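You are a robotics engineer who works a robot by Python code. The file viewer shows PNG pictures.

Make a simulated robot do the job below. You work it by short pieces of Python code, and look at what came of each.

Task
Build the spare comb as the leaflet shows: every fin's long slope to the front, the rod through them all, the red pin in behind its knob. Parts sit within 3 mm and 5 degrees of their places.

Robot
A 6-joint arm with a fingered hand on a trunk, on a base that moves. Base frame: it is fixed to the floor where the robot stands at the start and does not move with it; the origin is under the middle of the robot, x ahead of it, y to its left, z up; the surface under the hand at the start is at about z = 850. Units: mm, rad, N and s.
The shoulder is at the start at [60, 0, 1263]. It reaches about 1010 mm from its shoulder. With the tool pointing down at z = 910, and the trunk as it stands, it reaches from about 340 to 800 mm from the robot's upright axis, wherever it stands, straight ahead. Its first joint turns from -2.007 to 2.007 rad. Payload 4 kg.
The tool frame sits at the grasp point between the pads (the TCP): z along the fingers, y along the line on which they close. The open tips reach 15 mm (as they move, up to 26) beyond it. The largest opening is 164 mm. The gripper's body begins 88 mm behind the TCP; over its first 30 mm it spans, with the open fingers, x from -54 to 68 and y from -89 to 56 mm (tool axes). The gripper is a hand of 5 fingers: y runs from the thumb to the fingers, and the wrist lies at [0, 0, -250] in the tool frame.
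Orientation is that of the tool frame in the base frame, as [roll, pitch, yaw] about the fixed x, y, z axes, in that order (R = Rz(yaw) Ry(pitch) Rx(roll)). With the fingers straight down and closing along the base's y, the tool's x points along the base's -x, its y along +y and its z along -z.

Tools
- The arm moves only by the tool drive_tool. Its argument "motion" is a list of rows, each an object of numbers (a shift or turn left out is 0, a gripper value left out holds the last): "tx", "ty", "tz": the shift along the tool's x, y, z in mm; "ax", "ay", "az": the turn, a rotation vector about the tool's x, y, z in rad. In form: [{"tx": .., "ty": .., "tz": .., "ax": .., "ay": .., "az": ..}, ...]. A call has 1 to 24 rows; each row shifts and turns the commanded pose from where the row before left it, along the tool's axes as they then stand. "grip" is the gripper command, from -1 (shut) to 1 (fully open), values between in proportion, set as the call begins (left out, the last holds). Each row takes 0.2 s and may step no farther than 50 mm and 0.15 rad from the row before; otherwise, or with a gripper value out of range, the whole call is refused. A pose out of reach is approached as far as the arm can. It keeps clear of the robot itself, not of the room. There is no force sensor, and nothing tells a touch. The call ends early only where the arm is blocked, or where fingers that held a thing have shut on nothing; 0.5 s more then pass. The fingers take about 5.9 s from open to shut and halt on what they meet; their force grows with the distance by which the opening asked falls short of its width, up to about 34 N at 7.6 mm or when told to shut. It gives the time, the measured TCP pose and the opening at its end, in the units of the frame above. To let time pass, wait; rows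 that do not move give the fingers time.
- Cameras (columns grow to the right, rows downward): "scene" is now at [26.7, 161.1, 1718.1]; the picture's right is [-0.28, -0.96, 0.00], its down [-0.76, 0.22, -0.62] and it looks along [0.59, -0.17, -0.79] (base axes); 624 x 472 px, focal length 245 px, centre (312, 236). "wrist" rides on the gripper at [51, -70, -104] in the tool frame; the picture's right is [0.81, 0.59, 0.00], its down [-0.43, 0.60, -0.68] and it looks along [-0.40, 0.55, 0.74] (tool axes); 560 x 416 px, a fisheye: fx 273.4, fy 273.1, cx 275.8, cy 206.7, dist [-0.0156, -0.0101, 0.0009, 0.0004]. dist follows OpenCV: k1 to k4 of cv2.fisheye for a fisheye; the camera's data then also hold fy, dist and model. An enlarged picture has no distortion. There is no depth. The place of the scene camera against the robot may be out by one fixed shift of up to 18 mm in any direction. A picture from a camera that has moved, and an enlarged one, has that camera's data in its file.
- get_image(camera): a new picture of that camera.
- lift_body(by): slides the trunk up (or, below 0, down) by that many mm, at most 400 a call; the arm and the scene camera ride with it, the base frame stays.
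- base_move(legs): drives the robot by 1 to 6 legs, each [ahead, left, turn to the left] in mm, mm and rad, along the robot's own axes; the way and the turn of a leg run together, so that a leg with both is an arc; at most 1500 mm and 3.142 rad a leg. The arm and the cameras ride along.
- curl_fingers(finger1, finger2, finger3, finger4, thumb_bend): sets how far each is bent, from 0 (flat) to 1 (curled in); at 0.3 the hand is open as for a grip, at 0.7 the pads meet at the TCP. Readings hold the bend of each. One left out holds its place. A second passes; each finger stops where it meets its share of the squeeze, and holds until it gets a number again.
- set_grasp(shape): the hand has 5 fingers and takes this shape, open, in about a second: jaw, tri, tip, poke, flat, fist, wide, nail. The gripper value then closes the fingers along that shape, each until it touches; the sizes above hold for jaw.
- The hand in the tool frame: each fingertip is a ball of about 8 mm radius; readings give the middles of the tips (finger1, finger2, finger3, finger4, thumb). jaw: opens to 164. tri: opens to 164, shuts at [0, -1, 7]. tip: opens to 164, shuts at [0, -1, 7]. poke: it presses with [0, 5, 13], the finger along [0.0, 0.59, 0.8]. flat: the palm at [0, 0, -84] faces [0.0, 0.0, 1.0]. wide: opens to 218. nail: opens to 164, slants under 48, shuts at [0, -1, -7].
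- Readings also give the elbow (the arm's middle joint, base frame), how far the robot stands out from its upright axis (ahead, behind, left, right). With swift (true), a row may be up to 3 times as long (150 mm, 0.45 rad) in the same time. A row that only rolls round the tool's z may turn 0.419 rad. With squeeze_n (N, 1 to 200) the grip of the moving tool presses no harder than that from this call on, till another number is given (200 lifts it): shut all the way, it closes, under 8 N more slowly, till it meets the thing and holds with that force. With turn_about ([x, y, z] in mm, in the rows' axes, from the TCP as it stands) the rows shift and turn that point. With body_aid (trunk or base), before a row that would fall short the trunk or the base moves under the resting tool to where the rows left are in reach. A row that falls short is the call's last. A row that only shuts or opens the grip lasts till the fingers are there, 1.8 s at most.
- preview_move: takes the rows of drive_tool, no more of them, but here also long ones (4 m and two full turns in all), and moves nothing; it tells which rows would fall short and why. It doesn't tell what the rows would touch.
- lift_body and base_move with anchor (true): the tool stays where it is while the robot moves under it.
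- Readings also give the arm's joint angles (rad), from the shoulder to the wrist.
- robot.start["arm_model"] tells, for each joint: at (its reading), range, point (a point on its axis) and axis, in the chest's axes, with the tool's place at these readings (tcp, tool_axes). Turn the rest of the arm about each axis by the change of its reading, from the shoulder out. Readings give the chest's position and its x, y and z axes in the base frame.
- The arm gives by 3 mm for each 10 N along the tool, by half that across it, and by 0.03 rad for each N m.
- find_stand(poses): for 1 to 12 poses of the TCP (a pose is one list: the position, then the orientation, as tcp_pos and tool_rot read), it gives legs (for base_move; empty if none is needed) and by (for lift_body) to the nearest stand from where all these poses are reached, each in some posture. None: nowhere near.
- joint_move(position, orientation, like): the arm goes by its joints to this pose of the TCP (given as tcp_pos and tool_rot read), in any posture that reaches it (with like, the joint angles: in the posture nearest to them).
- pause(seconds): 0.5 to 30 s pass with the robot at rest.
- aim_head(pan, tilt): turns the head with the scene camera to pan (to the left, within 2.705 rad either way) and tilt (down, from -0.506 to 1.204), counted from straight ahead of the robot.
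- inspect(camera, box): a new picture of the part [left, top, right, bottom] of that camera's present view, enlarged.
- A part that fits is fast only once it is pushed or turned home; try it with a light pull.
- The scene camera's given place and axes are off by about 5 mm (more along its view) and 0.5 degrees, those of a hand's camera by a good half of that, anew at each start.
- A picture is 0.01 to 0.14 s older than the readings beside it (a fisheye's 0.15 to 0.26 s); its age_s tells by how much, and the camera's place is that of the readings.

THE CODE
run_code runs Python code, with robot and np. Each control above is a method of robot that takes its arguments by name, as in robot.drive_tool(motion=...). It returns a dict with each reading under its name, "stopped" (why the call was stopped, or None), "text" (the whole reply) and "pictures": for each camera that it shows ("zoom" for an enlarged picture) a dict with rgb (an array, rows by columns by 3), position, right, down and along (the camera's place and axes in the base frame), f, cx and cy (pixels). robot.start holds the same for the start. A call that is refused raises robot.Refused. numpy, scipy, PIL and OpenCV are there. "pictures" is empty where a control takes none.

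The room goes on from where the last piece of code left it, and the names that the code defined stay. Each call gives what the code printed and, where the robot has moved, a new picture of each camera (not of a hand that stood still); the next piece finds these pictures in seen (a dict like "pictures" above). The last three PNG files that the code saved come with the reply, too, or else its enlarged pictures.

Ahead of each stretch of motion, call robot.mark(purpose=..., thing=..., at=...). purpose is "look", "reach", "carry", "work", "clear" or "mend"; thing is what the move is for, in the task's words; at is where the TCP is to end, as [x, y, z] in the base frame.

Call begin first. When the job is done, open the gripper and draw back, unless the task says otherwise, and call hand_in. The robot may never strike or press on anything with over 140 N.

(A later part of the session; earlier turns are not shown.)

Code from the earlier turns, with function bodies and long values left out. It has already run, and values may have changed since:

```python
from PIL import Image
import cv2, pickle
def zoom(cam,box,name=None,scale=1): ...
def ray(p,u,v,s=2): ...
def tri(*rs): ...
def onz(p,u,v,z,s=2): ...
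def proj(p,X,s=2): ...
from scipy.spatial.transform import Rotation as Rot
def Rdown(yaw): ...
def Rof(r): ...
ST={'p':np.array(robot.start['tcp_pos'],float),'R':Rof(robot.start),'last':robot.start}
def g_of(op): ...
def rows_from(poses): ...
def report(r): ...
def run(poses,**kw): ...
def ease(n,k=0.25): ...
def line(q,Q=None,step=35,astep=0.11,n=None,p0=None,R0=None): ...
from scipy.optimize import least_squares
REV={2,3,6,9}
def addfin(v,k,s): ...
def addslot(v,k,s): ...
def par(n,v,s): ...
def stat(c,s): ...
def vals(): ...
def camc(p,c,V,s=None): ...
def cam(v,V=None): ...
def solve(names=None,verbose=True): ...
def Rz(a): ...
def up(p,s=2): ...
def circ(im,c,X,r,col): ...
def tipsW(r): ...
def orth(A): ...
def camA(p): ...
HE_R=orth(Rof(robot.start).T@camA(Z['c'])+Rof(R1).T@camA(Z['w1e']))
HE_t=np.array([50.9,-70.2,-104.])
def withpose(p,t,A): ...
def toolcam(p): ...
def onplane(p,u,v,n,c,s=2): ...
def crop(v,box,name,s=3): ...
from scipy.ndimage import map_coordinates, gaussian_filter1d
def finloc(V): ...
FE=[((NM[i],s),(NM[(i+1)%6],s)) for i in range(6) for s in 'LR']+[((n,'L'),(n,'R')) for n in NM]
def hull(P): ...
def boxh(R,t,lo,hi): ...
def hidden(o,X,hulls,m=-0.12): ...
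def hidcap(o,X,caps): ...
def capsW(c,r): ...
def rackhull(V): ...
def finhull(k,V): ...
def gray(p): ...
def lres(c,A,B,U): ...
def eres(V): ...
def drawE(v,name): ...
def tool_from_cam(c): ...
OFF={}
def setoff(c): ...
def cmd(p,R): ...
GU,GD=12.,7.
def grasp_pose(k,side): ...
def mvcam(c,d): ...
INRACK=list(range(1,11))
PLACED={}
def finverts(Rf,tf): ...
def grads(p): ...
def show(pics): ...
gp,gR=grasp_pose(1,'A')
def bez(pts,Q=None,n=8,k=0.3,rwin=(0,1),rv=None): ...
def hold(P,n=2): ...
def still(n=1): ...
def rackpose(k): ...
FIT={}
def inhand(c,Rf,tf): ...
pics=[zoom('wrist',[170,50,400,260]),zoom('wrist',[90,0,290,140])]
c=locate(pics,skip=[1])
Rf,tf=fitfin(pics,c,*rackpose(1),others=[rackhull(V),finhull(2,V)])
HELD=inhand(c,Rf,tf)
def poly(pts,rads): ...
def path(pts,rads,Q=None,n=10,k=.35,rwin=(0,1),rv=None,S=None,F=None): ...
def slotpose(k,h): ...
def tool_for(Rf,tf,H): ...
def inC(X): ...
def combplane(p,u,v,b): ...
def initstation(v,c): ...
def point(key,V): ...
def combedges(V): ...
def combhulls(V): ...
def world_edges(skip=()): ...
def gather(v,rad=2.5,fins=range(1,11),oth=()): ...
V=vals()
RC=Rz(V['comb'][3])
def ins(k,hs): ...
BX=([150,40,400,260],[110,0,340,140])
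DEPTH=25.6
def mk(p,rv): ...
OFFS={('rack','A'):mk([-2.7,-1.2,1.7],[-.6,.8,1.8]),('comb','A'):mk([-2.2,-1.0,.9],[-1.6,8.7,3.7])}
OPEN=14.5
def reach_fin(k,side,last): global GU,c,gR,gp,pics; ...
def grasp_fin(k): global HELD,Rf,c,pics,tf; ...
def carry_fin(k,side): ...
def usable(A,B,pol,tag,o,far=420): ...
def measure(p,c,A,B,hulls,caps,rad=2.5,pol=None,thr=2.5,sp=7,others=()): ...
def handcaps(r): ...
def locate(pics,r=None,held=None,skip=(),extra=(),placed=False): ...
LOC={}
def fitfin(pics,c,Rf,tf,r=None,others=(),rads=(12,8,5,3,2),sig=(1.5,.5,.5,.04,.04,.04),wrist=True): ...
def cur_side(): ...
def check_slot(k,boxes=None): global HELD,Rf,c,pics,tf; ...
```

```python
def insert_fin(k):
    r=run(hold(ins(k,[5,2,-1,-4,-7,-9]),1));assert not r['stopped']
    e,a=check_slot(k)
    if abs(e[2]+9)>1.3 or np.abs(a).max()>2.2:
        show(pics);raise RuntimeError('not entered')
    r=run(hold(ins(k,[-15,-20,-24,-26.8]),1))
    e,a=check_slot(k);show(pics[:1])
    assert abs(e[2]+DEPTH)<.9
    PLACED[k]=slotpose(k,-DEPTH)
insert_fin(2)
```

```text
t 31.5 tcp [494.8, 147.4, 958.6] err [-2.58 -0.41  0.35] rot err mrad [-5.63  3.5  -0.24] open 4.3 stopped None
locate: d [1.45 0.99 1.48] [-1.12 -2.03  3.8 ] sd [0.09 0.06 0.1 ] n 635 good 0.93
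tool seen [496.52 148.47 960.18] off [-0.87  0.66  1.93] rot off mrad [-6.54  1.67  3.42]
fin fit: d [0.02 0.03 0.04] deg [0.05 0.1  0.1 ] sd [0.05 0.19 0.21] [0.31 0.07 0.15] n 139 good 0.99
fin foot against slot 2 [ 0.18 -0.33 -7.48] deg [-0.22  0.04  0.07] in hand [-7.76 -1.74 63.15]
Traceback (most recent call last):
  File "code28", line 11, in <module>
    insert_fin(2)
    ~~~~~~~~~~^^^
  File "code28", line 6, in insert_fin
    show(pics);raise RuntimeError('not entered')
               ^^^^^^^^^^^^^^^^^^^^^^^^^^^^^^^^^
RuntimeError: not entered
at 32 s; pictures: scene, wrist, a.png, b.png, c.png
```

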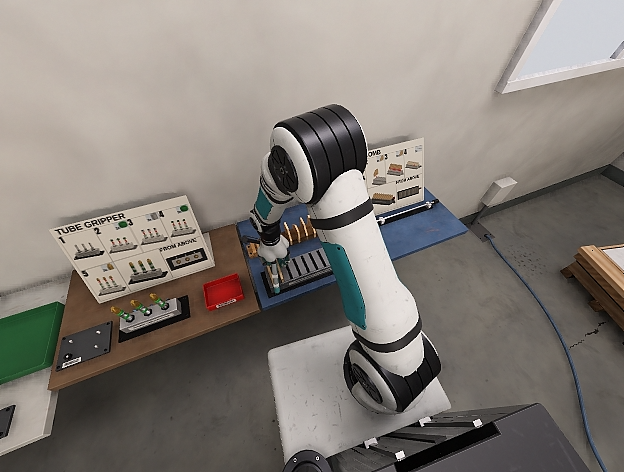

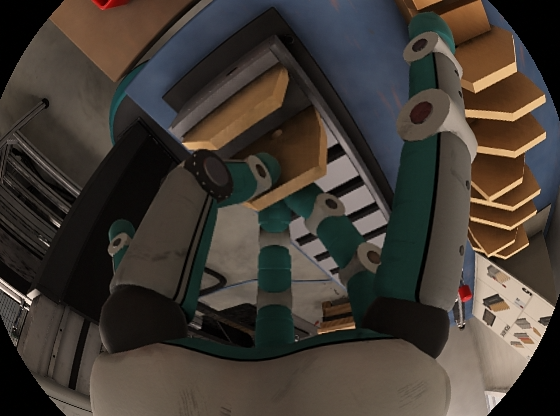

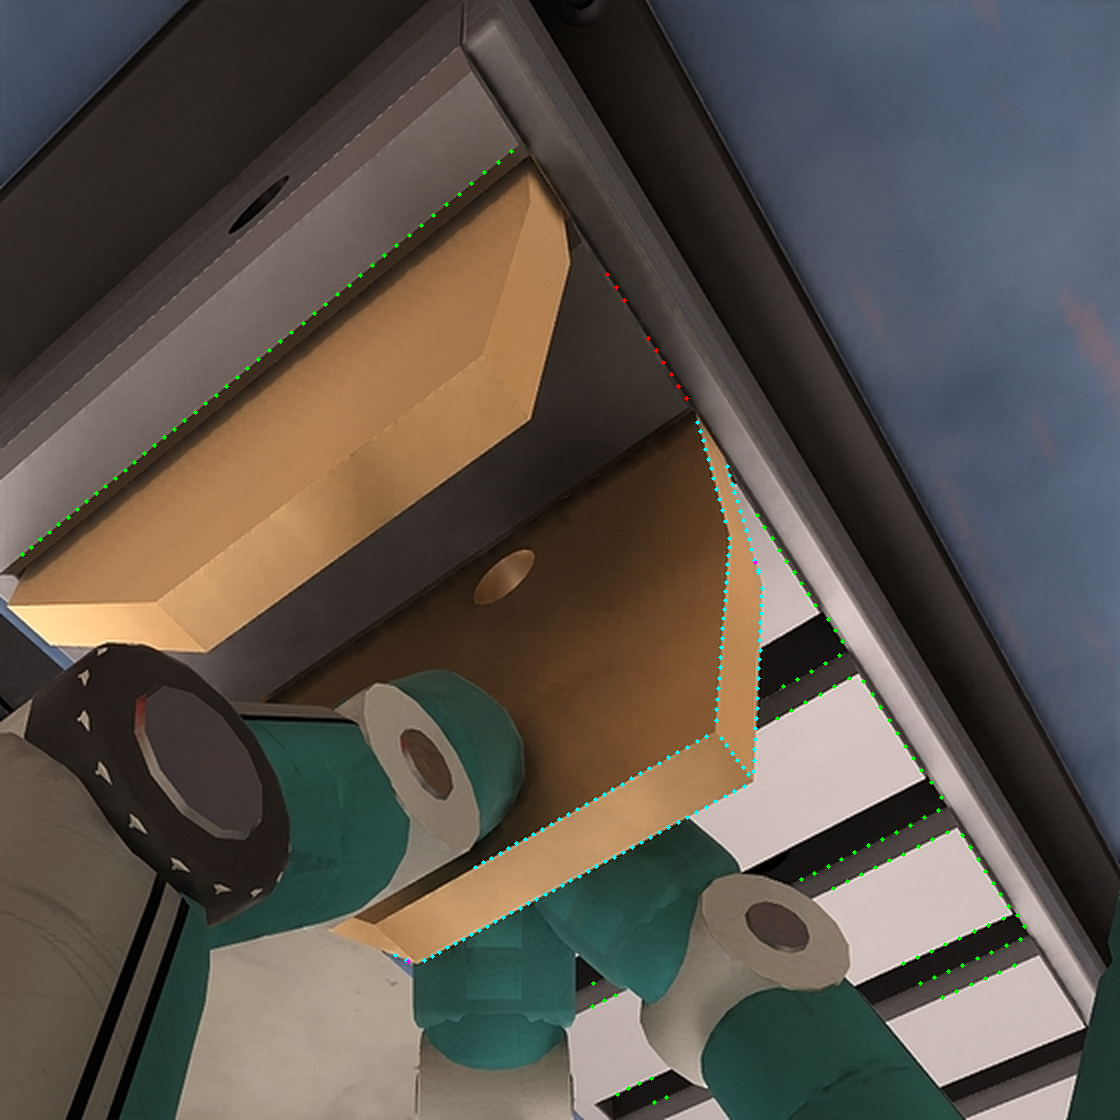

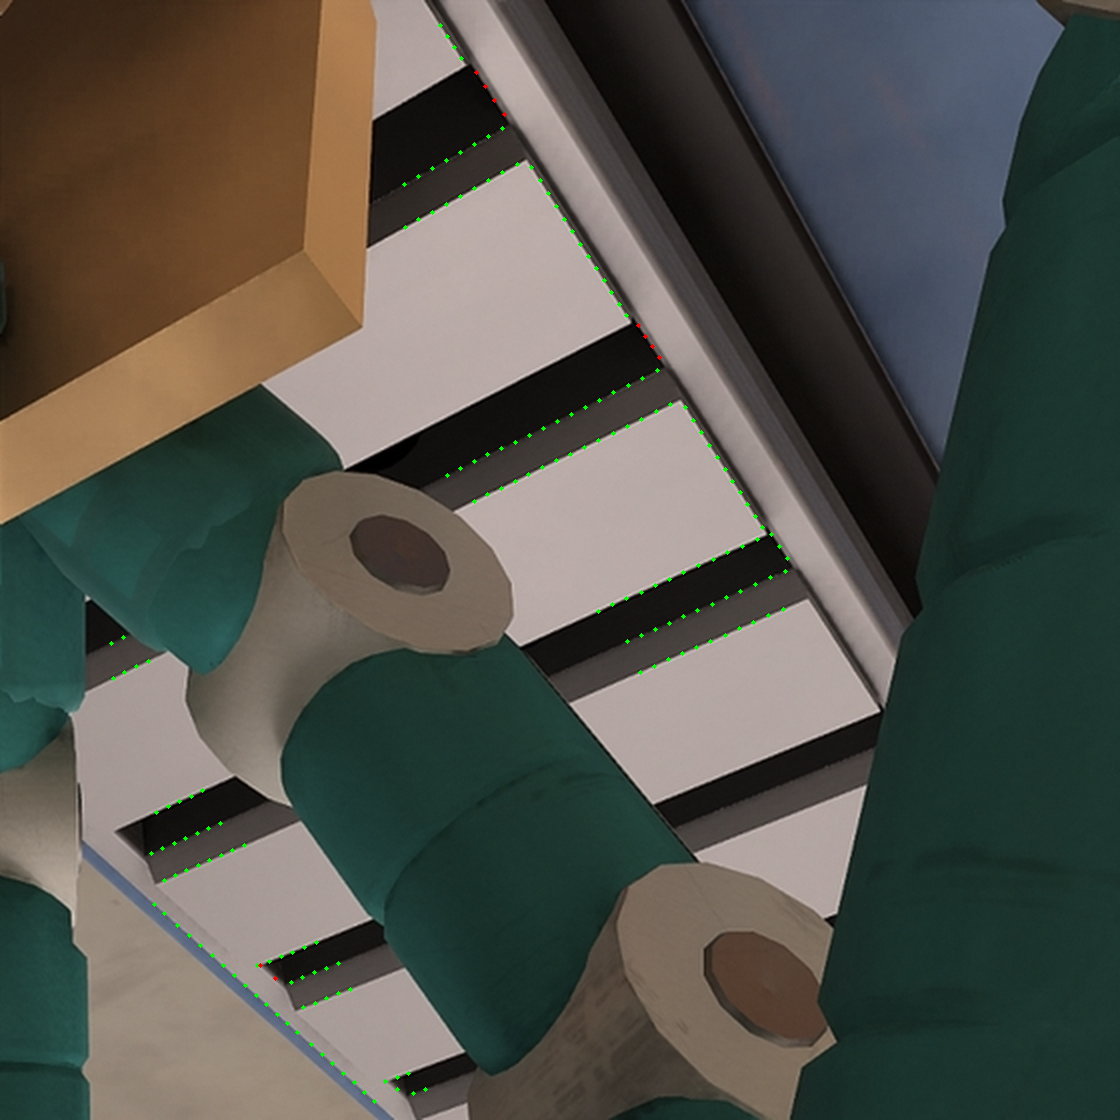

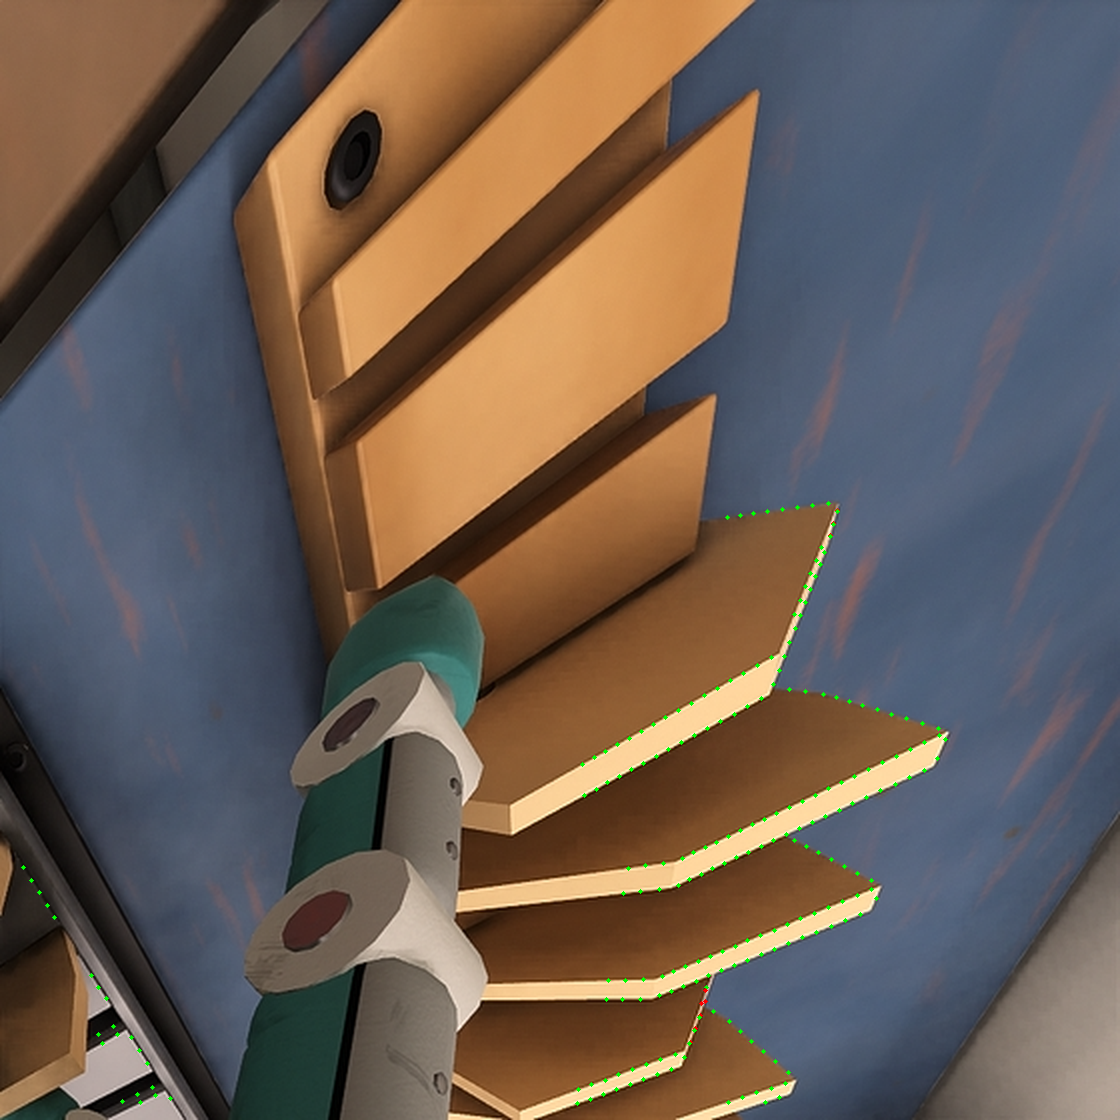

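```python
def home_fin(k):
    r=run(hold(ins(k,[-14,-20,-24,-26.6]),1))
    e,a=check_slot(k);Image.fromarray(pics[0]['im']).resize((700,700)).save('home%d.png'%k)
    assert abs(e[2]+DEPTH)<1.0
    PLACED[k]=slotpose(k,-DEPTH)
def insert_fin(k):
    r=run(hold(ins(k,[5,2,-1,-4,-7,-9.5]),1));assert not r['stopped']
    e,a=check_slot(k)
    if e[2]>-6.5 or np.abs(a).max()>2.2:
        show(pics);raise RuntimeError('not entered')
    home_fin(k)
home_fin(2)
GD=6.
OFFS[('rack','B')]=mk([-1.7,.8,1.5],[1,0,3])
reach_fin(3,'B',2);show(pics[:1])
```

```text
t 32.6 tcp [494.1, 146.6, 942.3] err [-3.05 -1.26  3.17] rot err mrad [ 0.14 -2.29  2.94] open 4.4 stopped None
locate: d [0.53 1.16 0.1 ] [-2.42  1.78  1.83] sd [0.07 0.05 0.08] n 628 good 0.96
tool seen [495.89 148.41 942.42] off [-1.26  0.55  3.29] rot off mrad [-2.73  0.09  3.83]
fin fit: d [-0.07 -0.12 -0.13] deg [-0.33 -0.   -0.14] sd [0.05 0.19 0.21] [0.31 0.08 0.16] n 121 good 0.98
fin foot against slot 2 [ -0.39  -0.27 -25.38] deg [-0.12 -0.08 -0.11] in hand [-7.87 -1.32 63.29]
t 33.9 tcp [494.4, 147.4, 940.7] err [-2.75 -0.46  1.57] rot err mrad [-0.06 -0.3   2.94] open 14.7 stopped None
t 36.4 tcp [650.0, 143.7, 955.3] err [-2.58 -0.14  1.34] rot err mrad [-4.09  4.49 -2.99] open 14.8 stopped None
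locate: d [ 1.1   0.85 -0.8 ] [-4.45  3.21  0.69] sd [0.14 0.07 0.11] n 323 good 0.97
tool seen [651.13 143.78 954.62] off [-1.45 -0.06  0.65] rot off mrad [-8.03  7.55 -2.93]
to go [ -0.15   0.88 -19.15] [[111.9, -37.1, -10.1], [9.1, 11.4, 7.0], [-8.7, 12.1, 6.7], [-113.2, -37.3, -11.6], [1.0, -14.9, 6.4]]
at 36 s; pictures: scene, wrist, home2.png, a.png
```

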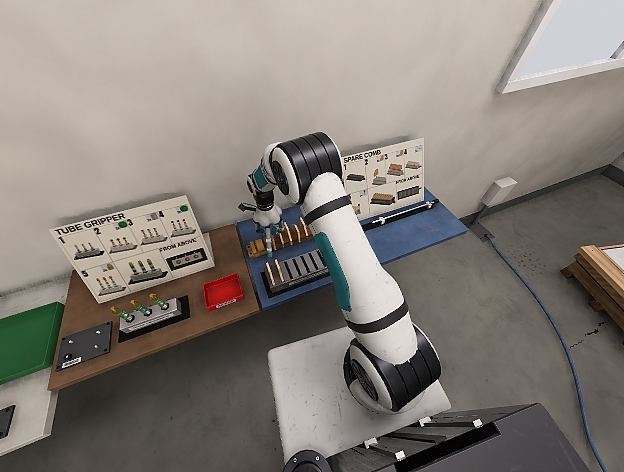

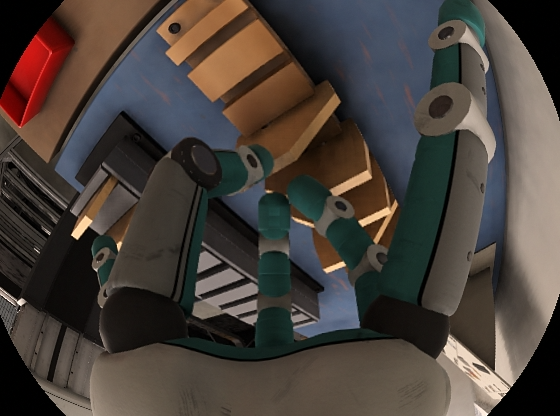

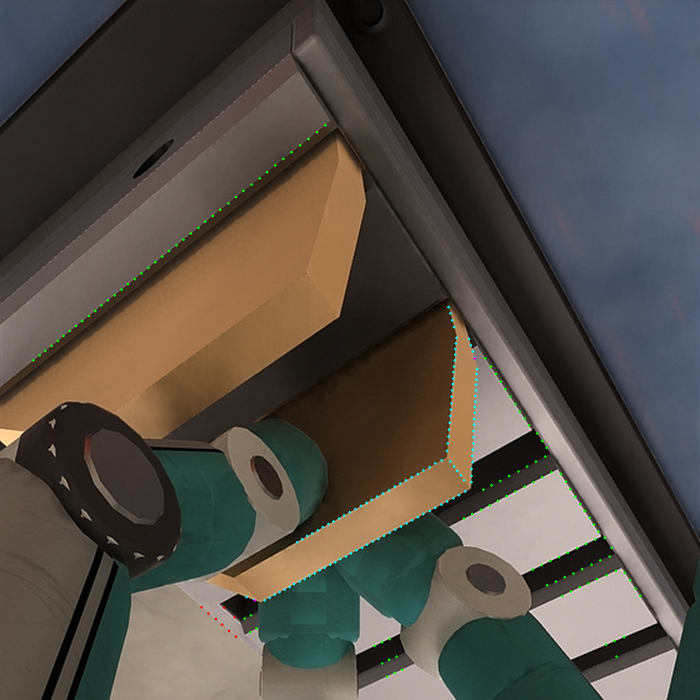

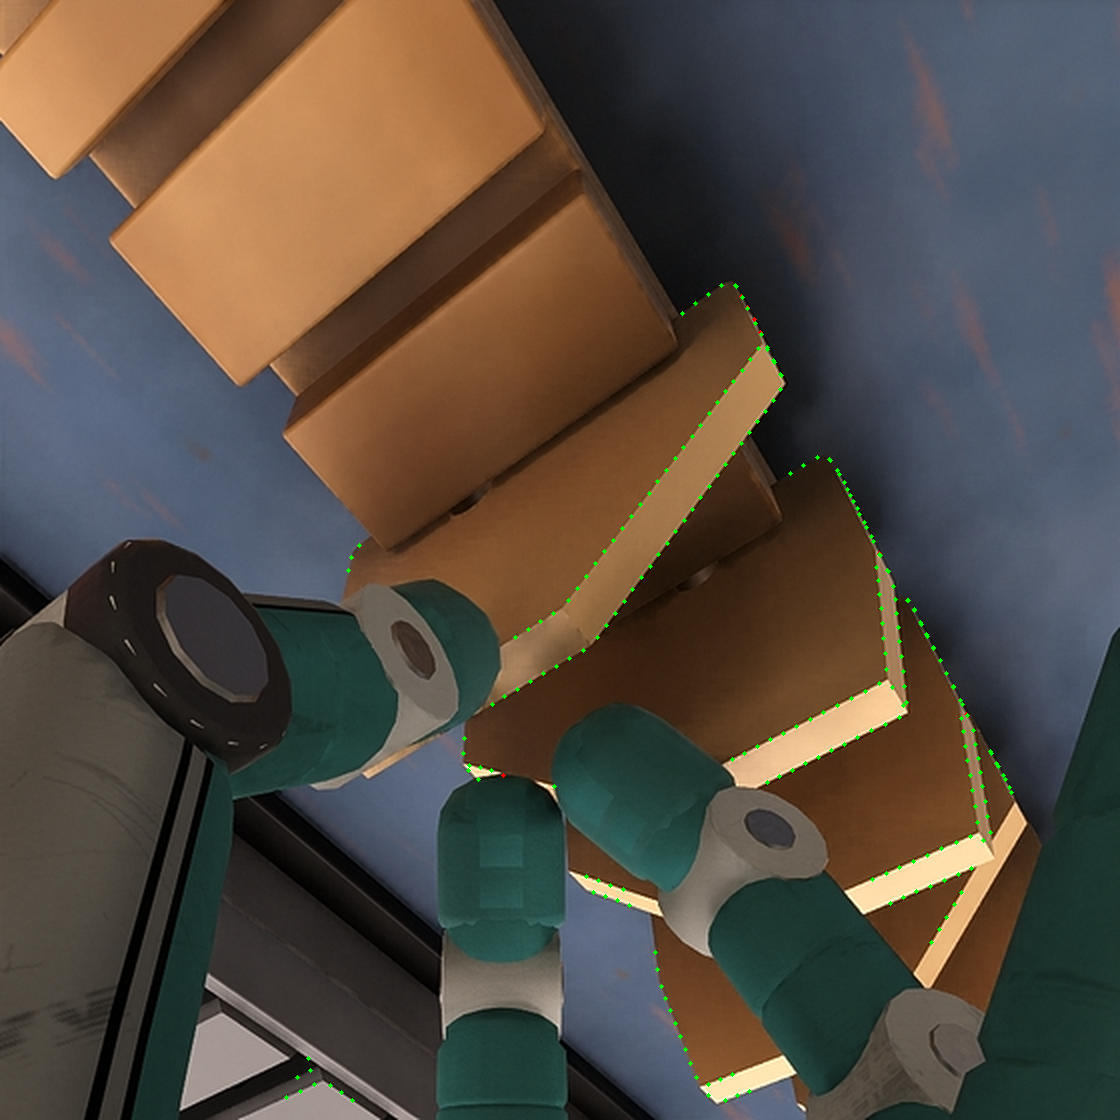

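```python
grasp_fin(3)
assert FIT['good']>.85 and abs(HELD[1][2]-65)<2
side=carry_fin(3,'B');show(pics[:1])
```

```text
t 37.4 tcp [649.5, 145.0, 934.9] err [-2.83  0.3   0.09] rot err mrad [-5.67  0.78 -4.94] open 14.8 stopped None
t 38.7 tcp [649.4, 145.0, 935.0] err [-2.93  0.3   0.19] rot err mrad [-5.67  0.78 -4.94] open 6.9 stopped None
[[102.3, -32.9, -2.1], [5.4, 8.9, 5.7], [-6.3, 8.2, 5.2], [-103.8, -34.0, -2.7], [-0.3, -9.5, 5.5]]
fin fit: d [ 0.07 -1.03  1.21] deg [ 0.61  0.93 -0.41] sd [0.07 0.11 0.14] [0.11 0.1  0.13] n 131 good 1.0
in hand [ 7.1  -0.81 64.93]
t 44.0 tcp [500.0, 115.5, 1006.0] err [-2.08 -0.31  0.54] rot err mrad [-1.36 -0.18  2.53] open 5.6 stopped None
t 45.2 tcp [498.6, 115.5, 978.6] err [-3.48 -0.31  1.14] rot err mrad [-3.57  1.58 -1.46] open 5.6 stopped None
locate: d [ 0.82 -1.12 -0.1 ] [0.82 3.29 1.8 ] sd [0.14 0.11 0.05] n 1236 good 0.99
tool seen [499.65 115.08 977.89] off [-2.43 -0.73  0.43] rot off mrad [-0.56  3.47  0.3 ]
fin fit: d [ 0.1   0.06 -0.3 ] deg [1.14 0.35 0.12] sd [0.1  0.11 0.13] [0.08 0.13 0.08] n 213 good 0.93
fin foot against slot 3 [0.03 1.56 8.24] deg [ 1.2  -0.08 -0.08] in hand [ 7.21  0.4  65.19]
[-0.248, 0.511, 0.0, 2.072, 0.024, 0.562, -1.456]
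at 45 s; pictures: scene, wrist, a.png
```

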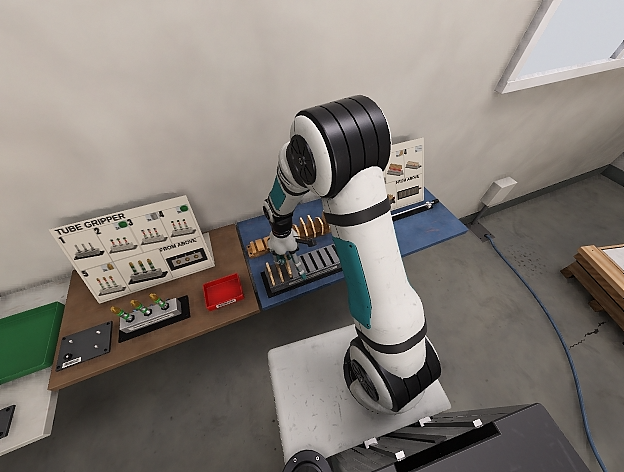

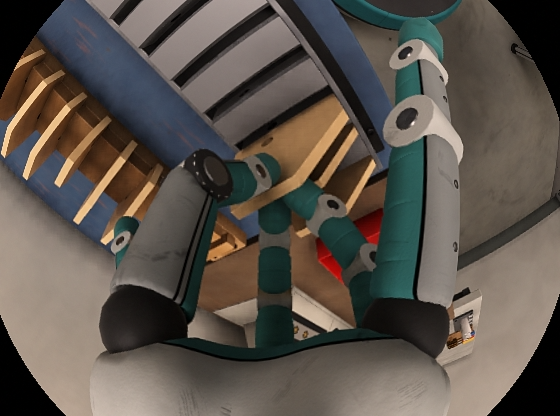

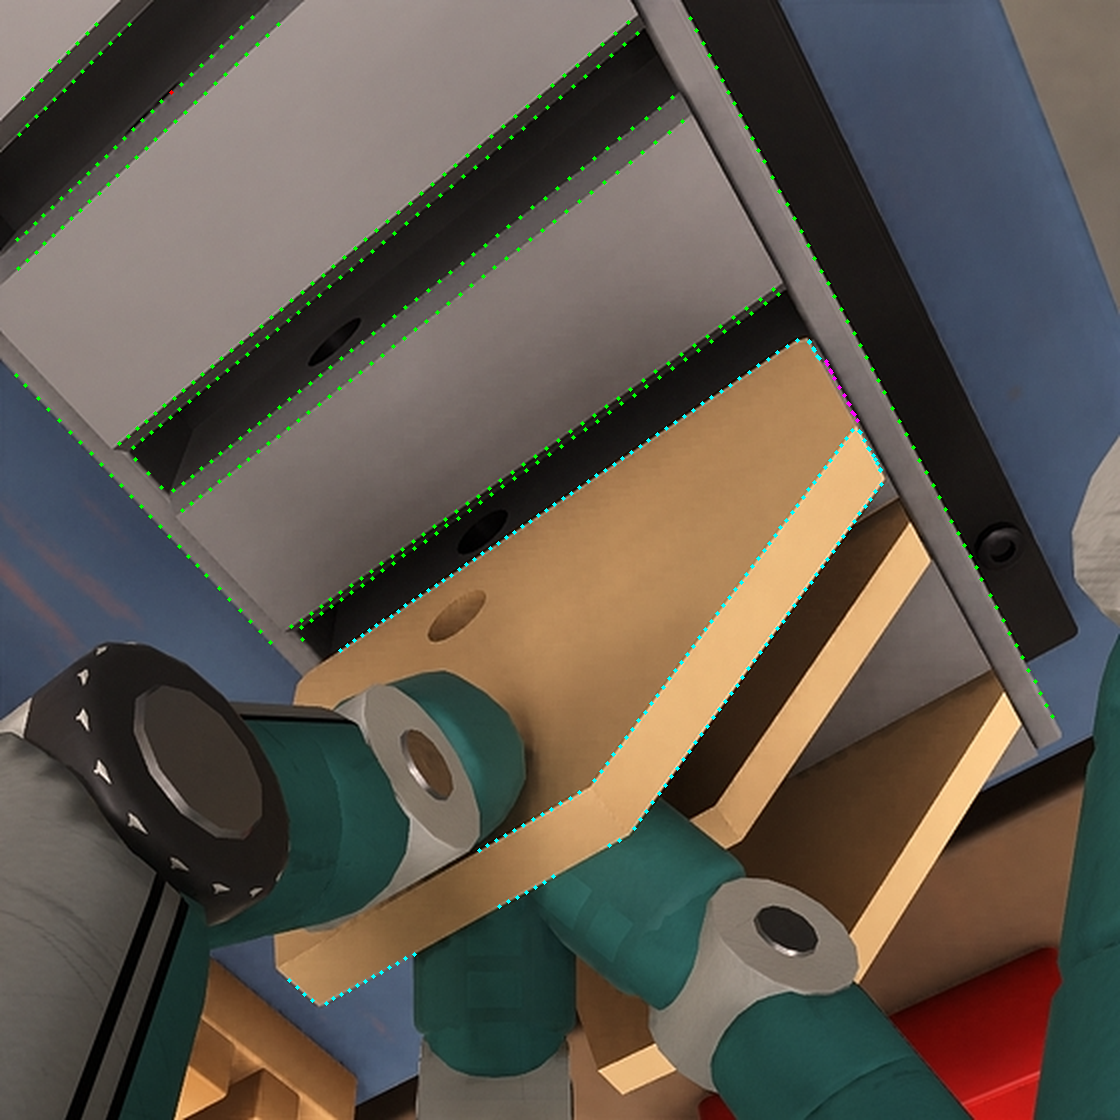

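```python
def fetch(k):
    global side
    reach_fin(k,side,k-1)
    e=RC.T@(gp-tool_from_cam(c)[0]);assert LOC['good']>.85 and np.abs(e-[0,0,-20]).max()<3
    grasp_fin(k)
    assert FIT['good']>.85 and abs(HELD[1][2]-65)<2
    side=carry_fin(k,side);show(pics[:1])
insert_fin(3);fetch(4)
```

```text
t 46.9 tcp [499.9, 115.2, 959.7] err [-2.27 -0.43 -0.02] rot err mrad [-2.36 -2.83 -0.58] open 5.6 stopped None
locate: d [0.88 0.24 0.58] [1.27 3.74 0.  ] sd [0.19 0.11 0.07] n 1199 good 0.96
tool seen [499.82 115.81 960.7 ] off [-2.36  0.18  0.98] rot off mrad [ 0.1   1.15 -1.14]
fin fit: d [ 0.03  0.09 -0.07] deg [-0.56  0.    0.28] sd [0.09 0.1  0.12] [0.2  0.16 0.14] n 147 good 1.0
fin foot against slot 3 [ 0.3   0.41 -9.02] deg [-0.53 -0.07  0.2 ] in hand [ 7.23 -0.12 65.25]
t 48.0 tcp [500.1, 113.8, 944.4] err [-1.97 -0.77  2.27] rot err mrad [0.97 2.31 0.82] open 5.6 stopped None
locate: d [ 0.03 -0.09  0.38] [0.53 4.11 1.14] sd [0.11 0.11 0.06] n 1021 good 0.99
tool seen [499.69 114.   944.84] off [-2.38 -0.58  2.72] rot off mrad [0.32 7.23 2.51]
fin fit: d [-0.1  -0.11  0.08] deg [ 1.11 -0.34 -0.27] sd [0.12 0.12 0.14] [0.2  0.25 0.17] n 135 good 1.0
fin foot against slot 3 [ -0.15   0.31 -24.81] deg [ 1.12 -0.12 -0.06] in hand [ 6.88  0.9  65.23]
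t 49.5 tcp [499.1, 114.5, 943.1] err [-2.97 -0.07  0.97] rot err mrad [0.97 2.31 0.82] open 15.2 stopped None
t 52.0 tcp [676.1, 115.0, 955.1] err [-1.6   0.51  1.19] rot err mrad [-3.32  4.92 -0.87] open 14.4 stopped None
locate: d [-0.33 -0.87  0.89] [2.33 0.54 0.85] sd [0.12 0.06 0.05] n 647 good 0.99
tool seen [675.  114.1 956.3] off [-2.71 -0.39  2.38] rot off mrad [-0.78  5.21  0.34]
to go [ -0.47  -0.44 -20.83] [[108.2, -34.9, -6.9], [8.4, 11.6, 6.6], [-8.4, 11.7, 6.1], [-112.4, -37.2, -11.0], [0.1, -15.2, 7.1]]
t 53.1 tcp [674.7, 113.1, 934.5] err [-2.58 -0.9   1.42] rot err mrad [-0.2   5.27  4.93] open 14.4 stopped None
t 54.4 tcp [674.6, 113.2, 934.5] err [-2.68 -0.8   1.42] rot err mrad [-0.2   5.27  4.93] open 4.7 stopped None
[[102.3, -33.5, -2.5], [6.5, 6.4, 6.7], [-7.3, 7.7, 5.9], [-104.9, -34.2, -3.8], [0.3, -10.7, 6.3]]
fin fit: d [0.23 0.34 2.12] deg [-0.79 -0.76  0.12] sd [0.05 0.1  0.13] [0.11 0.09 0.13] n 139 good 1.0
in hand [11.06 -1.79 63.99]
t 57.3 tcp [506.8, 81.7, 977.8] err [-2.9  -1.08  0.81] rot err mrad [ 0.06  1.86 -1.49] open 4.5 stopped None
locate: d [0.88 0.03 0.36] [1.55 1.76 3.  ] sd [0.22 0.11 0.07] n 1234 good 1.0
tool seen [507.65  82.32 978.14] off [-2.04 -0.46  1.16] rot off mrad [1.9  4.52 0.81]
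fin fit: d [ 0.09 -0.02 -0.11] deg [-0.55 -0.94 -0.26] sd [0.05 0.08 0.11] [0.07 0.09 0.08] n 215 good 0.99
fin foot against slot 4 [ 1.34 -0.26  9.48] deg [-0.51 -0.83 -0.23] in hand [10.08 -2.43 64.21]
[-0.171, 0.513, 0.0, 2.066, 0.033, 0.569, -1.536]
at 57 s; pictures: scene, wrist, home3.png, a.png
```

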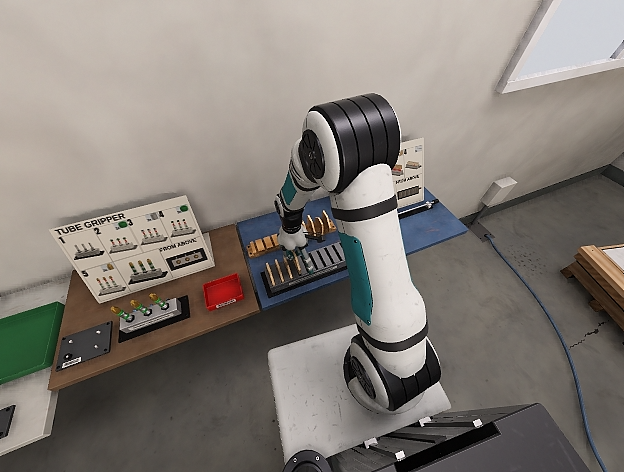

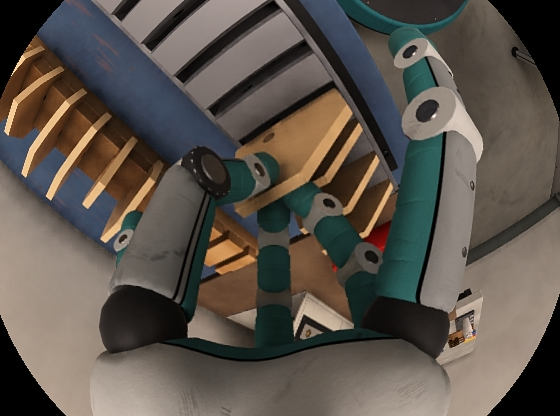

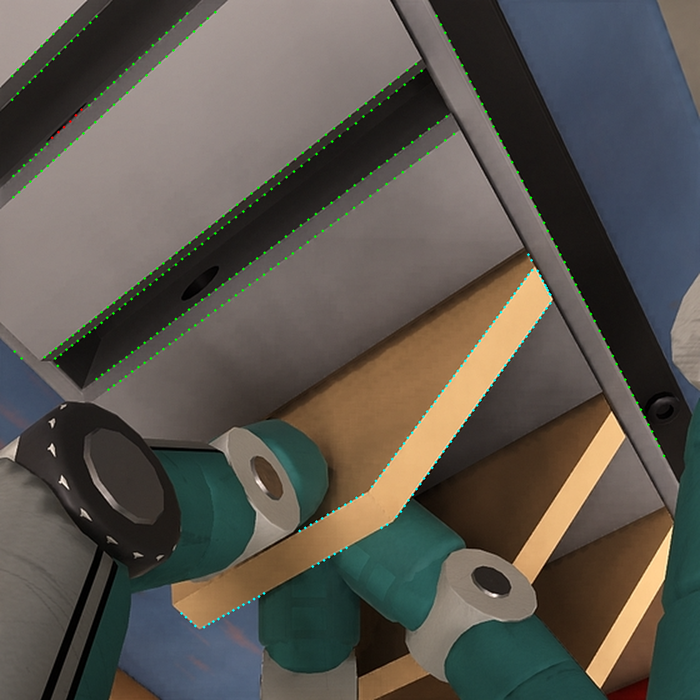

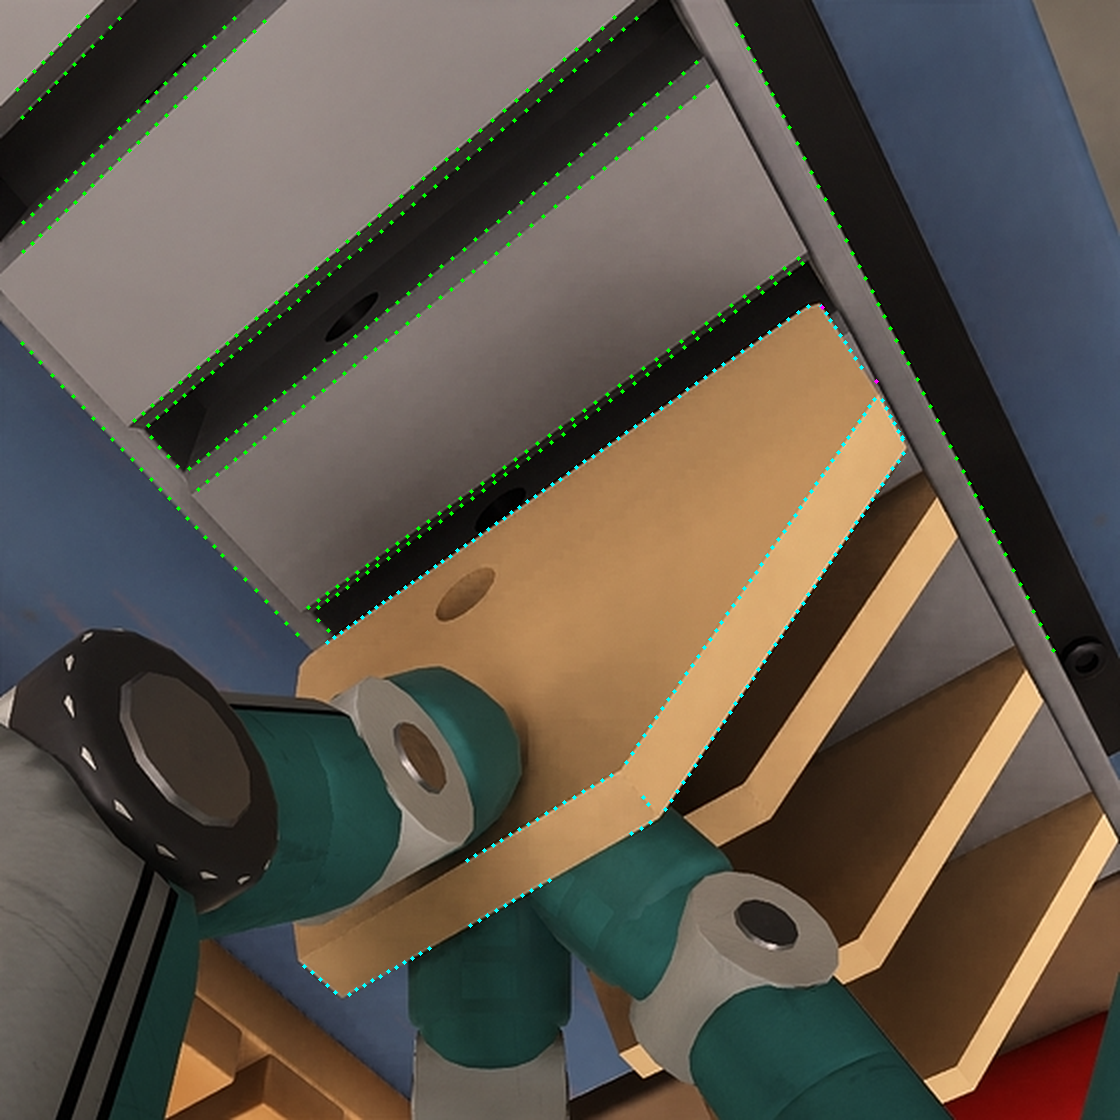

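```python
def check_placed(ks,pics,c,extra=()):
    for k in ks:
        oth=combhulls(V)+[hull(list(finverts(*PLACED[j]).values())) for j in PLACED if j!=k]+list(extra)
        R_,t_=fitfin(pics,c,*PLACED[k],others=oth,rads=(4,3,2),sig=(.3,.3,1,.008,.005,.003))
        print('placed',k,RC.T@(t_-slotpose(k,0)[1]),np.degrees(Rot.from_matrix(RC.T@R_).as_rotvec()))
check_placed([1,2,3],[zoom('wrist',[290,100,410,250])],c,[hull(list(finverts(Rf,tf).values()))])
DEPTH=25.3
insert_fin(4);fetch(5)
```

```text
Traceback (most recent call last):
  File "code32", line 7, in <module>
    check_placed([1,2,3],[zoom('wrist',[290,100,410,250])],c,[hull(list(finverts(Rf,tf).values()))])
    ~~~~~~~~~~~~^^^^^^^^^^^^^^^^^^^^^^^^^^^^^^^^^^^^^^^^^^^^^^^^^^^^^^^^^^^^^^^^^^^^^^^^^^^^^^^^^^^^
  File "code32", line 5, in check_placed
    R_,t_=fitfin(pics,c,*PLACED[k],others=oth,rads=(4,3,2),sig=(.3,.3,1,.008,.005,.003))
          ~~~~~~^^^^^^^^^^^^^^^^^^^^^^^^^^^^^^^^^^^^^^^^^^^^^^^^^^^^^^^^^^^^^^^^^^^^^^^^
  File "code27", line 109, in fitfin
    Vt=finverts(*pose(d));ee=np.concatenate([lres(C[i],Vt[a],Vt[b],U) for i,a,b,U in M]);sd=np.sqrt(np.diag(np.linalg.inv(s.jac.T@s.jac)))
                             ~~~~~~~~~~~~~~^^^^^^^^^^^^^^^^^^^^^^^^^^^^^^^^^^^^^^^^^^^^^
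ValueError: need at least one array to concatenate
at 57 s; pictures: 125_zoom.png
```

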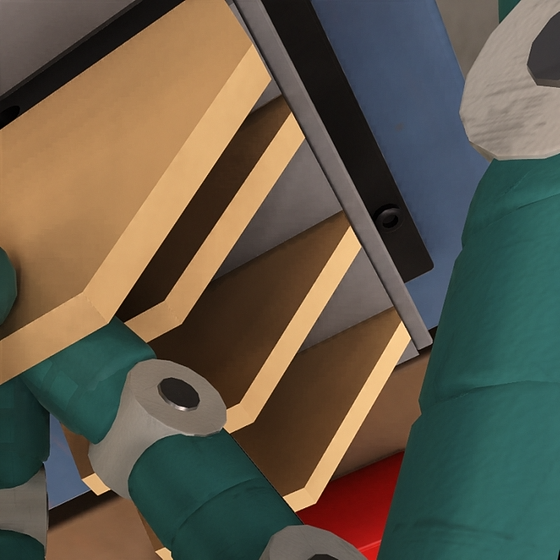

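```python
p=zoom('wrist',[290,100,410,250]);ci=withpose(p,c['position'],camA(c));im=up(p)
def drawfin(im,ci,R_,t_,col=(0,255,0)):
    Vt=finverts(R_,t_)
    for a,b in FE:
        if a[0][0]=='B' or b[0][0]=='B': continue
        cv2.polylines(im,[np.round((proj(ci,[Vt[a],Vt[b]])-.5)*16).astype(np.int32)],False,col,1,cv2.LINE_AA,4)
for k in PLACED: drawfin(im,ci,*PLACED[k])
Image.fromarray(im).save('a.png');print(ST['last']['fingertips'])
```

```text
[[89.7, -29.0, 5.1], [6.5, 6.4, 6.7], [-6.1, 7.4, 5.9], [-89.0, -29.4, 4.6], [0.3, -10.7, 6.3]]
at 57 s; pictures: a.png
```

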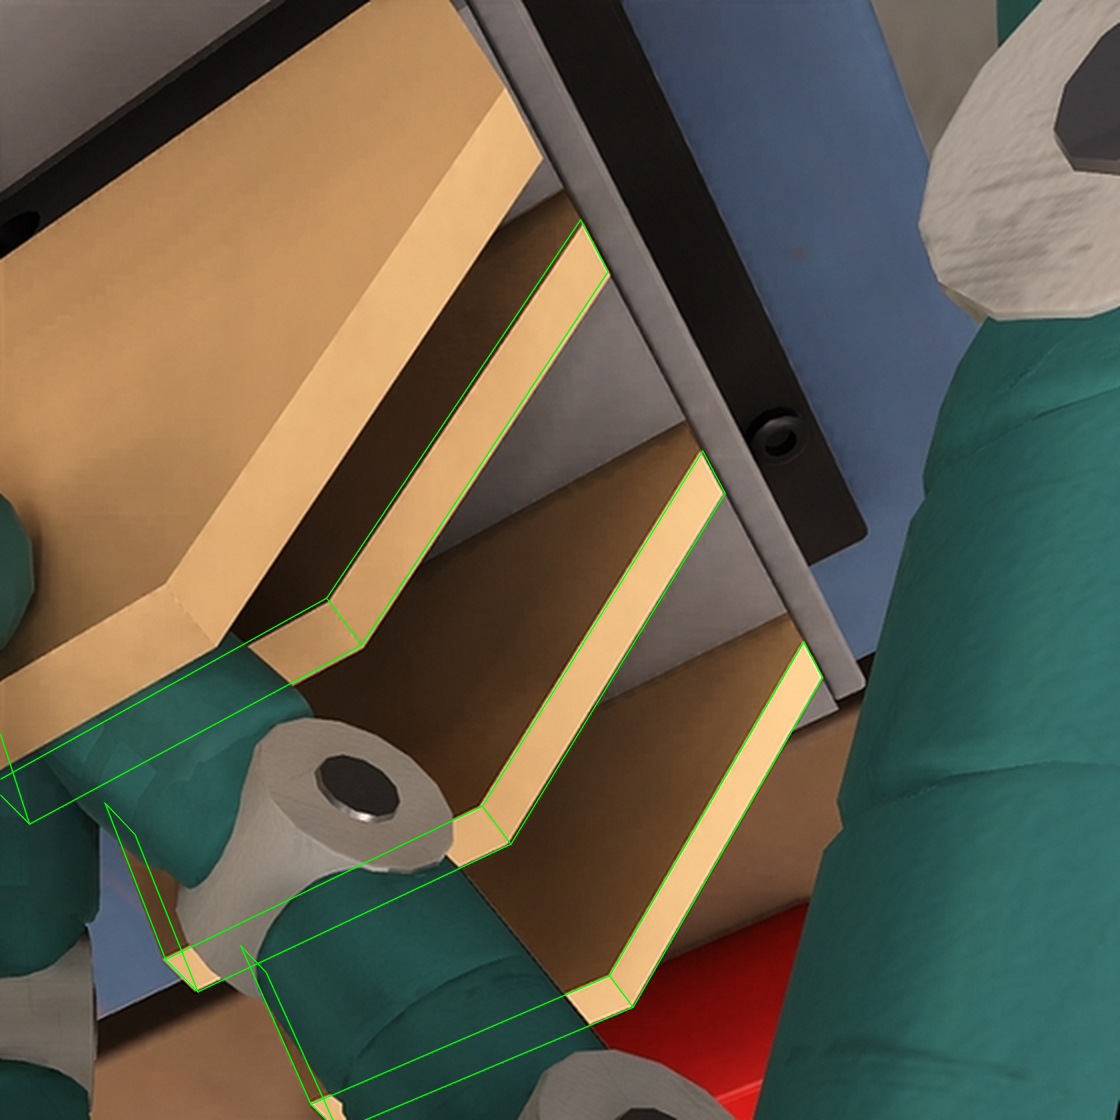

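```python
DEPTH=25.3
insert_fin(4);print(ST['last']['fingertips']);fetch(5)
```

```text
t 59.0 tcp [507.4, 83.0, 958.3] err [-1.91  0.52  0.45] rot err mrad [-5.35 -2.26 -3.46] open 4.5 stopped None
locate: d [ 0.35 -0.68  0.32] [1.4  1.28 0.15] sd [0.19 0.11 0.07] n 1107 good 0.99
tool seen [507.24  82.09 959.14] off [-2.07 -0.38  1.29] rot off mrad [-3.57 -2.03 -3.45]
fin fit: d [0.08 0.01 0.01] deg [0.56 0.74 0.25] sd [0.04 0.08 0.1 ] [0.2  0.08 0.13] n 160 good 1.0
fin foot against slot 4 [-0.26  0.33 -9.3 ] deg [0.28 0.34 0.01] in hand [10.69 -1.84 64.11]
t 60.5 tcp [506.9, 82.1, 942.0] err [-2.29 -0.34  1.39] rot err mrad [-1.04  3.18 -3.37] open 4.4 stopped None
locate: d [0.91 0.14 0.43] [1.05 2.49 0.14] sd [0.11 0.13 0.05] n 1029 good 0.99
tool seen [507.5   82.35 942.73] off [-1.69 -0.08  2.12] rot off mrad [-0.54  5.58 -3.04]
fin fit: d [0.03 0.18 0.25] deg [-0.38 -0.14 -0.06] sd [0.04 0.09 0.1 ] [0.21 0.09 0.14] n 161 good 0.99
fin foot against slot 4 [  0.11   0.28 -25.46] deg [-0.17  0.31 -0.03] in hand [10.54 -2.05 63.87]
[[89.7, -29.0, 5.1], [4.5, 8.0, 7.6], [-6.4, 8.0, 7.0], [-89.0, -29.4, 4.6], [0.3, -10.7, 6.3]]
t 61.7 tcp [506.7, 81.7, 941.5] err [-2.49 -0.74  0.89] rot err mrad [-1.15  4.17 -3.37] open 14.0 stopped None
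t 64.6 tcp [678.7, 78.2, 955.0] err [-2.49 -0.28  1.92] rot err mrad [-2.03  2.05 -2.08] open 13.4 stopped None
locate: d [-0.53 -0.54 -0.52] [ 1.96 -0.86  2.49] sd [0.11 0.06 0.04] n 665 good 0.97
tool seen [678.28  78.19 954.05] off [-2.91 -0.29  0.97] rot off mrad [0.22 0.19 0.99]
to go [  0.19  -0.12 -18.59] [[111.7, -36.6, -10.0], [8.9, 12.8, 7.3], [-9.8, 11.7, 6.9], [-113.5, -36.9, -11.0], [0.0, -15.8, 7.4]]
t 65.7 tcp [679.1, 79.0, 935.3] err [-2.29  0.62  0.81] rot err mrad [-3.14 -2.19 -1.43] open 13.4 stopped None
t 67.0 tcp [679.0, 78.8, 935.0] err [-2.39  0.42  0.51] rot err mrad [-3.14 -2.19 -1.43] open 2.3 stopped None
[[100.9, -33.2, -0.7], [5.6, 7.8, 6.9], [-6.5, 8.3, 6.0], [-101.6, -32.6, -2.2], [-0.1, -8.6, 7.0]]
fin fit: d [-0.01  0.45  1.24] deg [-0.61  2.5   0.97] sd [0.06 0.12 0.19] [0.11 0.09 0.09] n 147 good 0.94
in hand [14.53 -1.27 64.25]
t 69.9 tcp [510.3, 46.5, 979.2] err [-2.64 -1.94  1.97] rot err mrad [-5.98  6.22  2.58] open 2.2 stopped None
locate: d [-0.06  0.85 -0.81] [0.92 0.55 1.18] sd [0.2  0.11 0.07] n 1277 good 0.95
tool seen [510.87  47.83 978.1 ] off [-2.07 -0.61  0.87] rot off mrad [-4.31  5.78  3.52]
fin fit: d [ 0.24  0.24 -0.15] deg [ 0.3   0.61 -1.14] sd [0.09 0.09 0.13] [0.07 0.12 0.06] n 231 good 0.94
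fin foot against slot 5 [-0.49  0.23  8.7 ] deg [ 0.03  0.69 -0.98] in hand [14.87 -0.48 64.29]
[-0.105, 0.487, 0.0, 2.115, -0.002, 0.494, -1.559]
at 70 s; pictures: scene, wrist, home4.png, a.png
```

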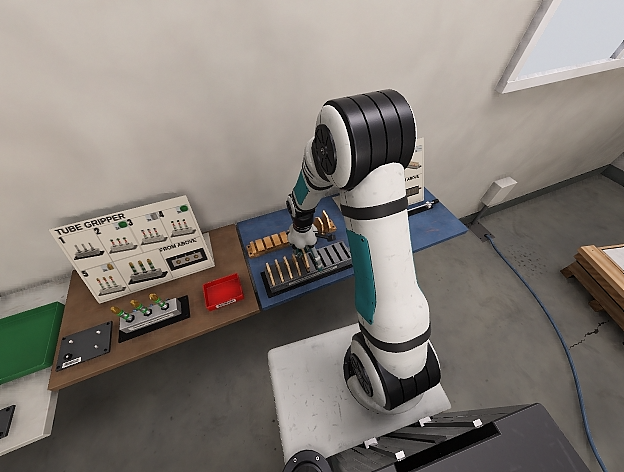

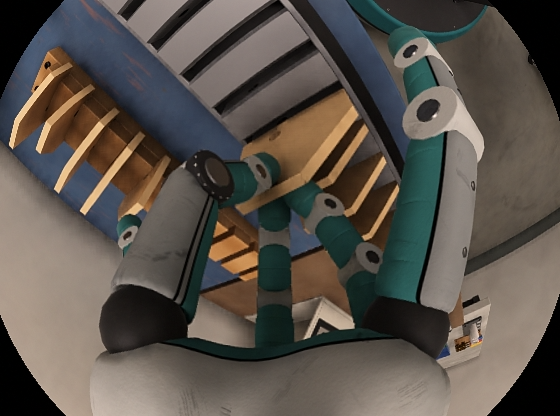

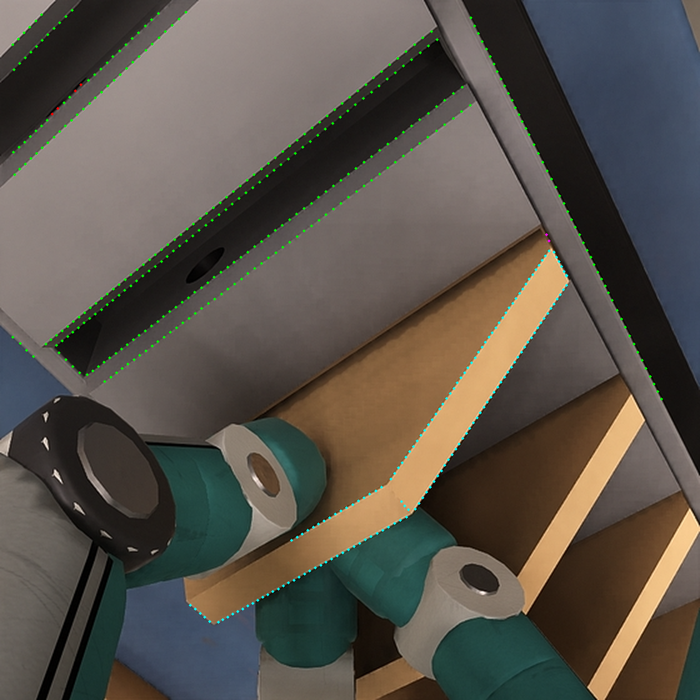

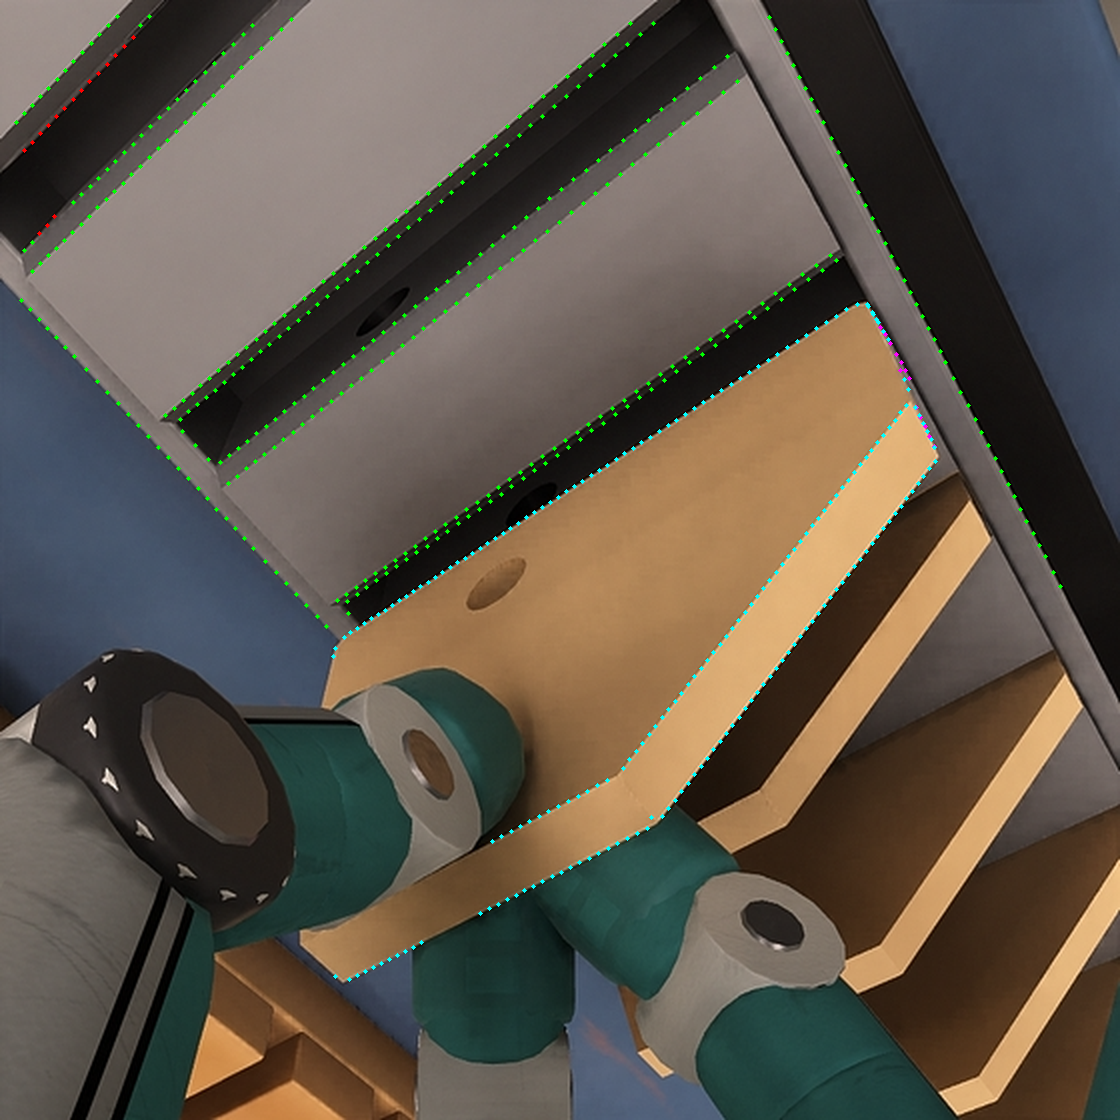

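```python
insert_fin(5);fetch(6)
```

```text
t 71.6 tcp [512.5, 48.6, 962.4] err [-0.14  0.19  3.23] rot err mrad [-7.86 -0.99  0.18] open 2.2 stopped None
locate: d [ 0.29 -0.18  0.18] [0.48 1.33 0.74] sd [0.18 0.1  0.07] n 1219 good 0.94
tool seen [512.64  48.43 962.45] off [-0.    0.02  3.28] rot off mrad [-5.74  0.66  1.58]
fin fit: d [0.6  0.15 0.42] deg [-0.81  3.58 -0.19] sd [0.11 0.1  0.14] [0.15 0.16 0.07] n 162 good 0.95
fin foot against slot 5 [-0.62 -0.01 -6.  ] deg [-0.53  3.36 -0.29] in hand [17.85 -0.79 62.95]
Traceback (most recent call last):
  File "code35", line 2, in <module>
    insert_fin(5);fetch(6)
    ~~~~~~~~~~^^^
  File "code29", line 11, in insert_fin
    show(pics);raise RuntimeError('not entered')
               ^^^^^^^^^^^^^^^^^^^^^^^^^^^^^^^^^
RuntimeError: not entered
at 72 s; pictures: scene, wrist, a.png, b.png
```

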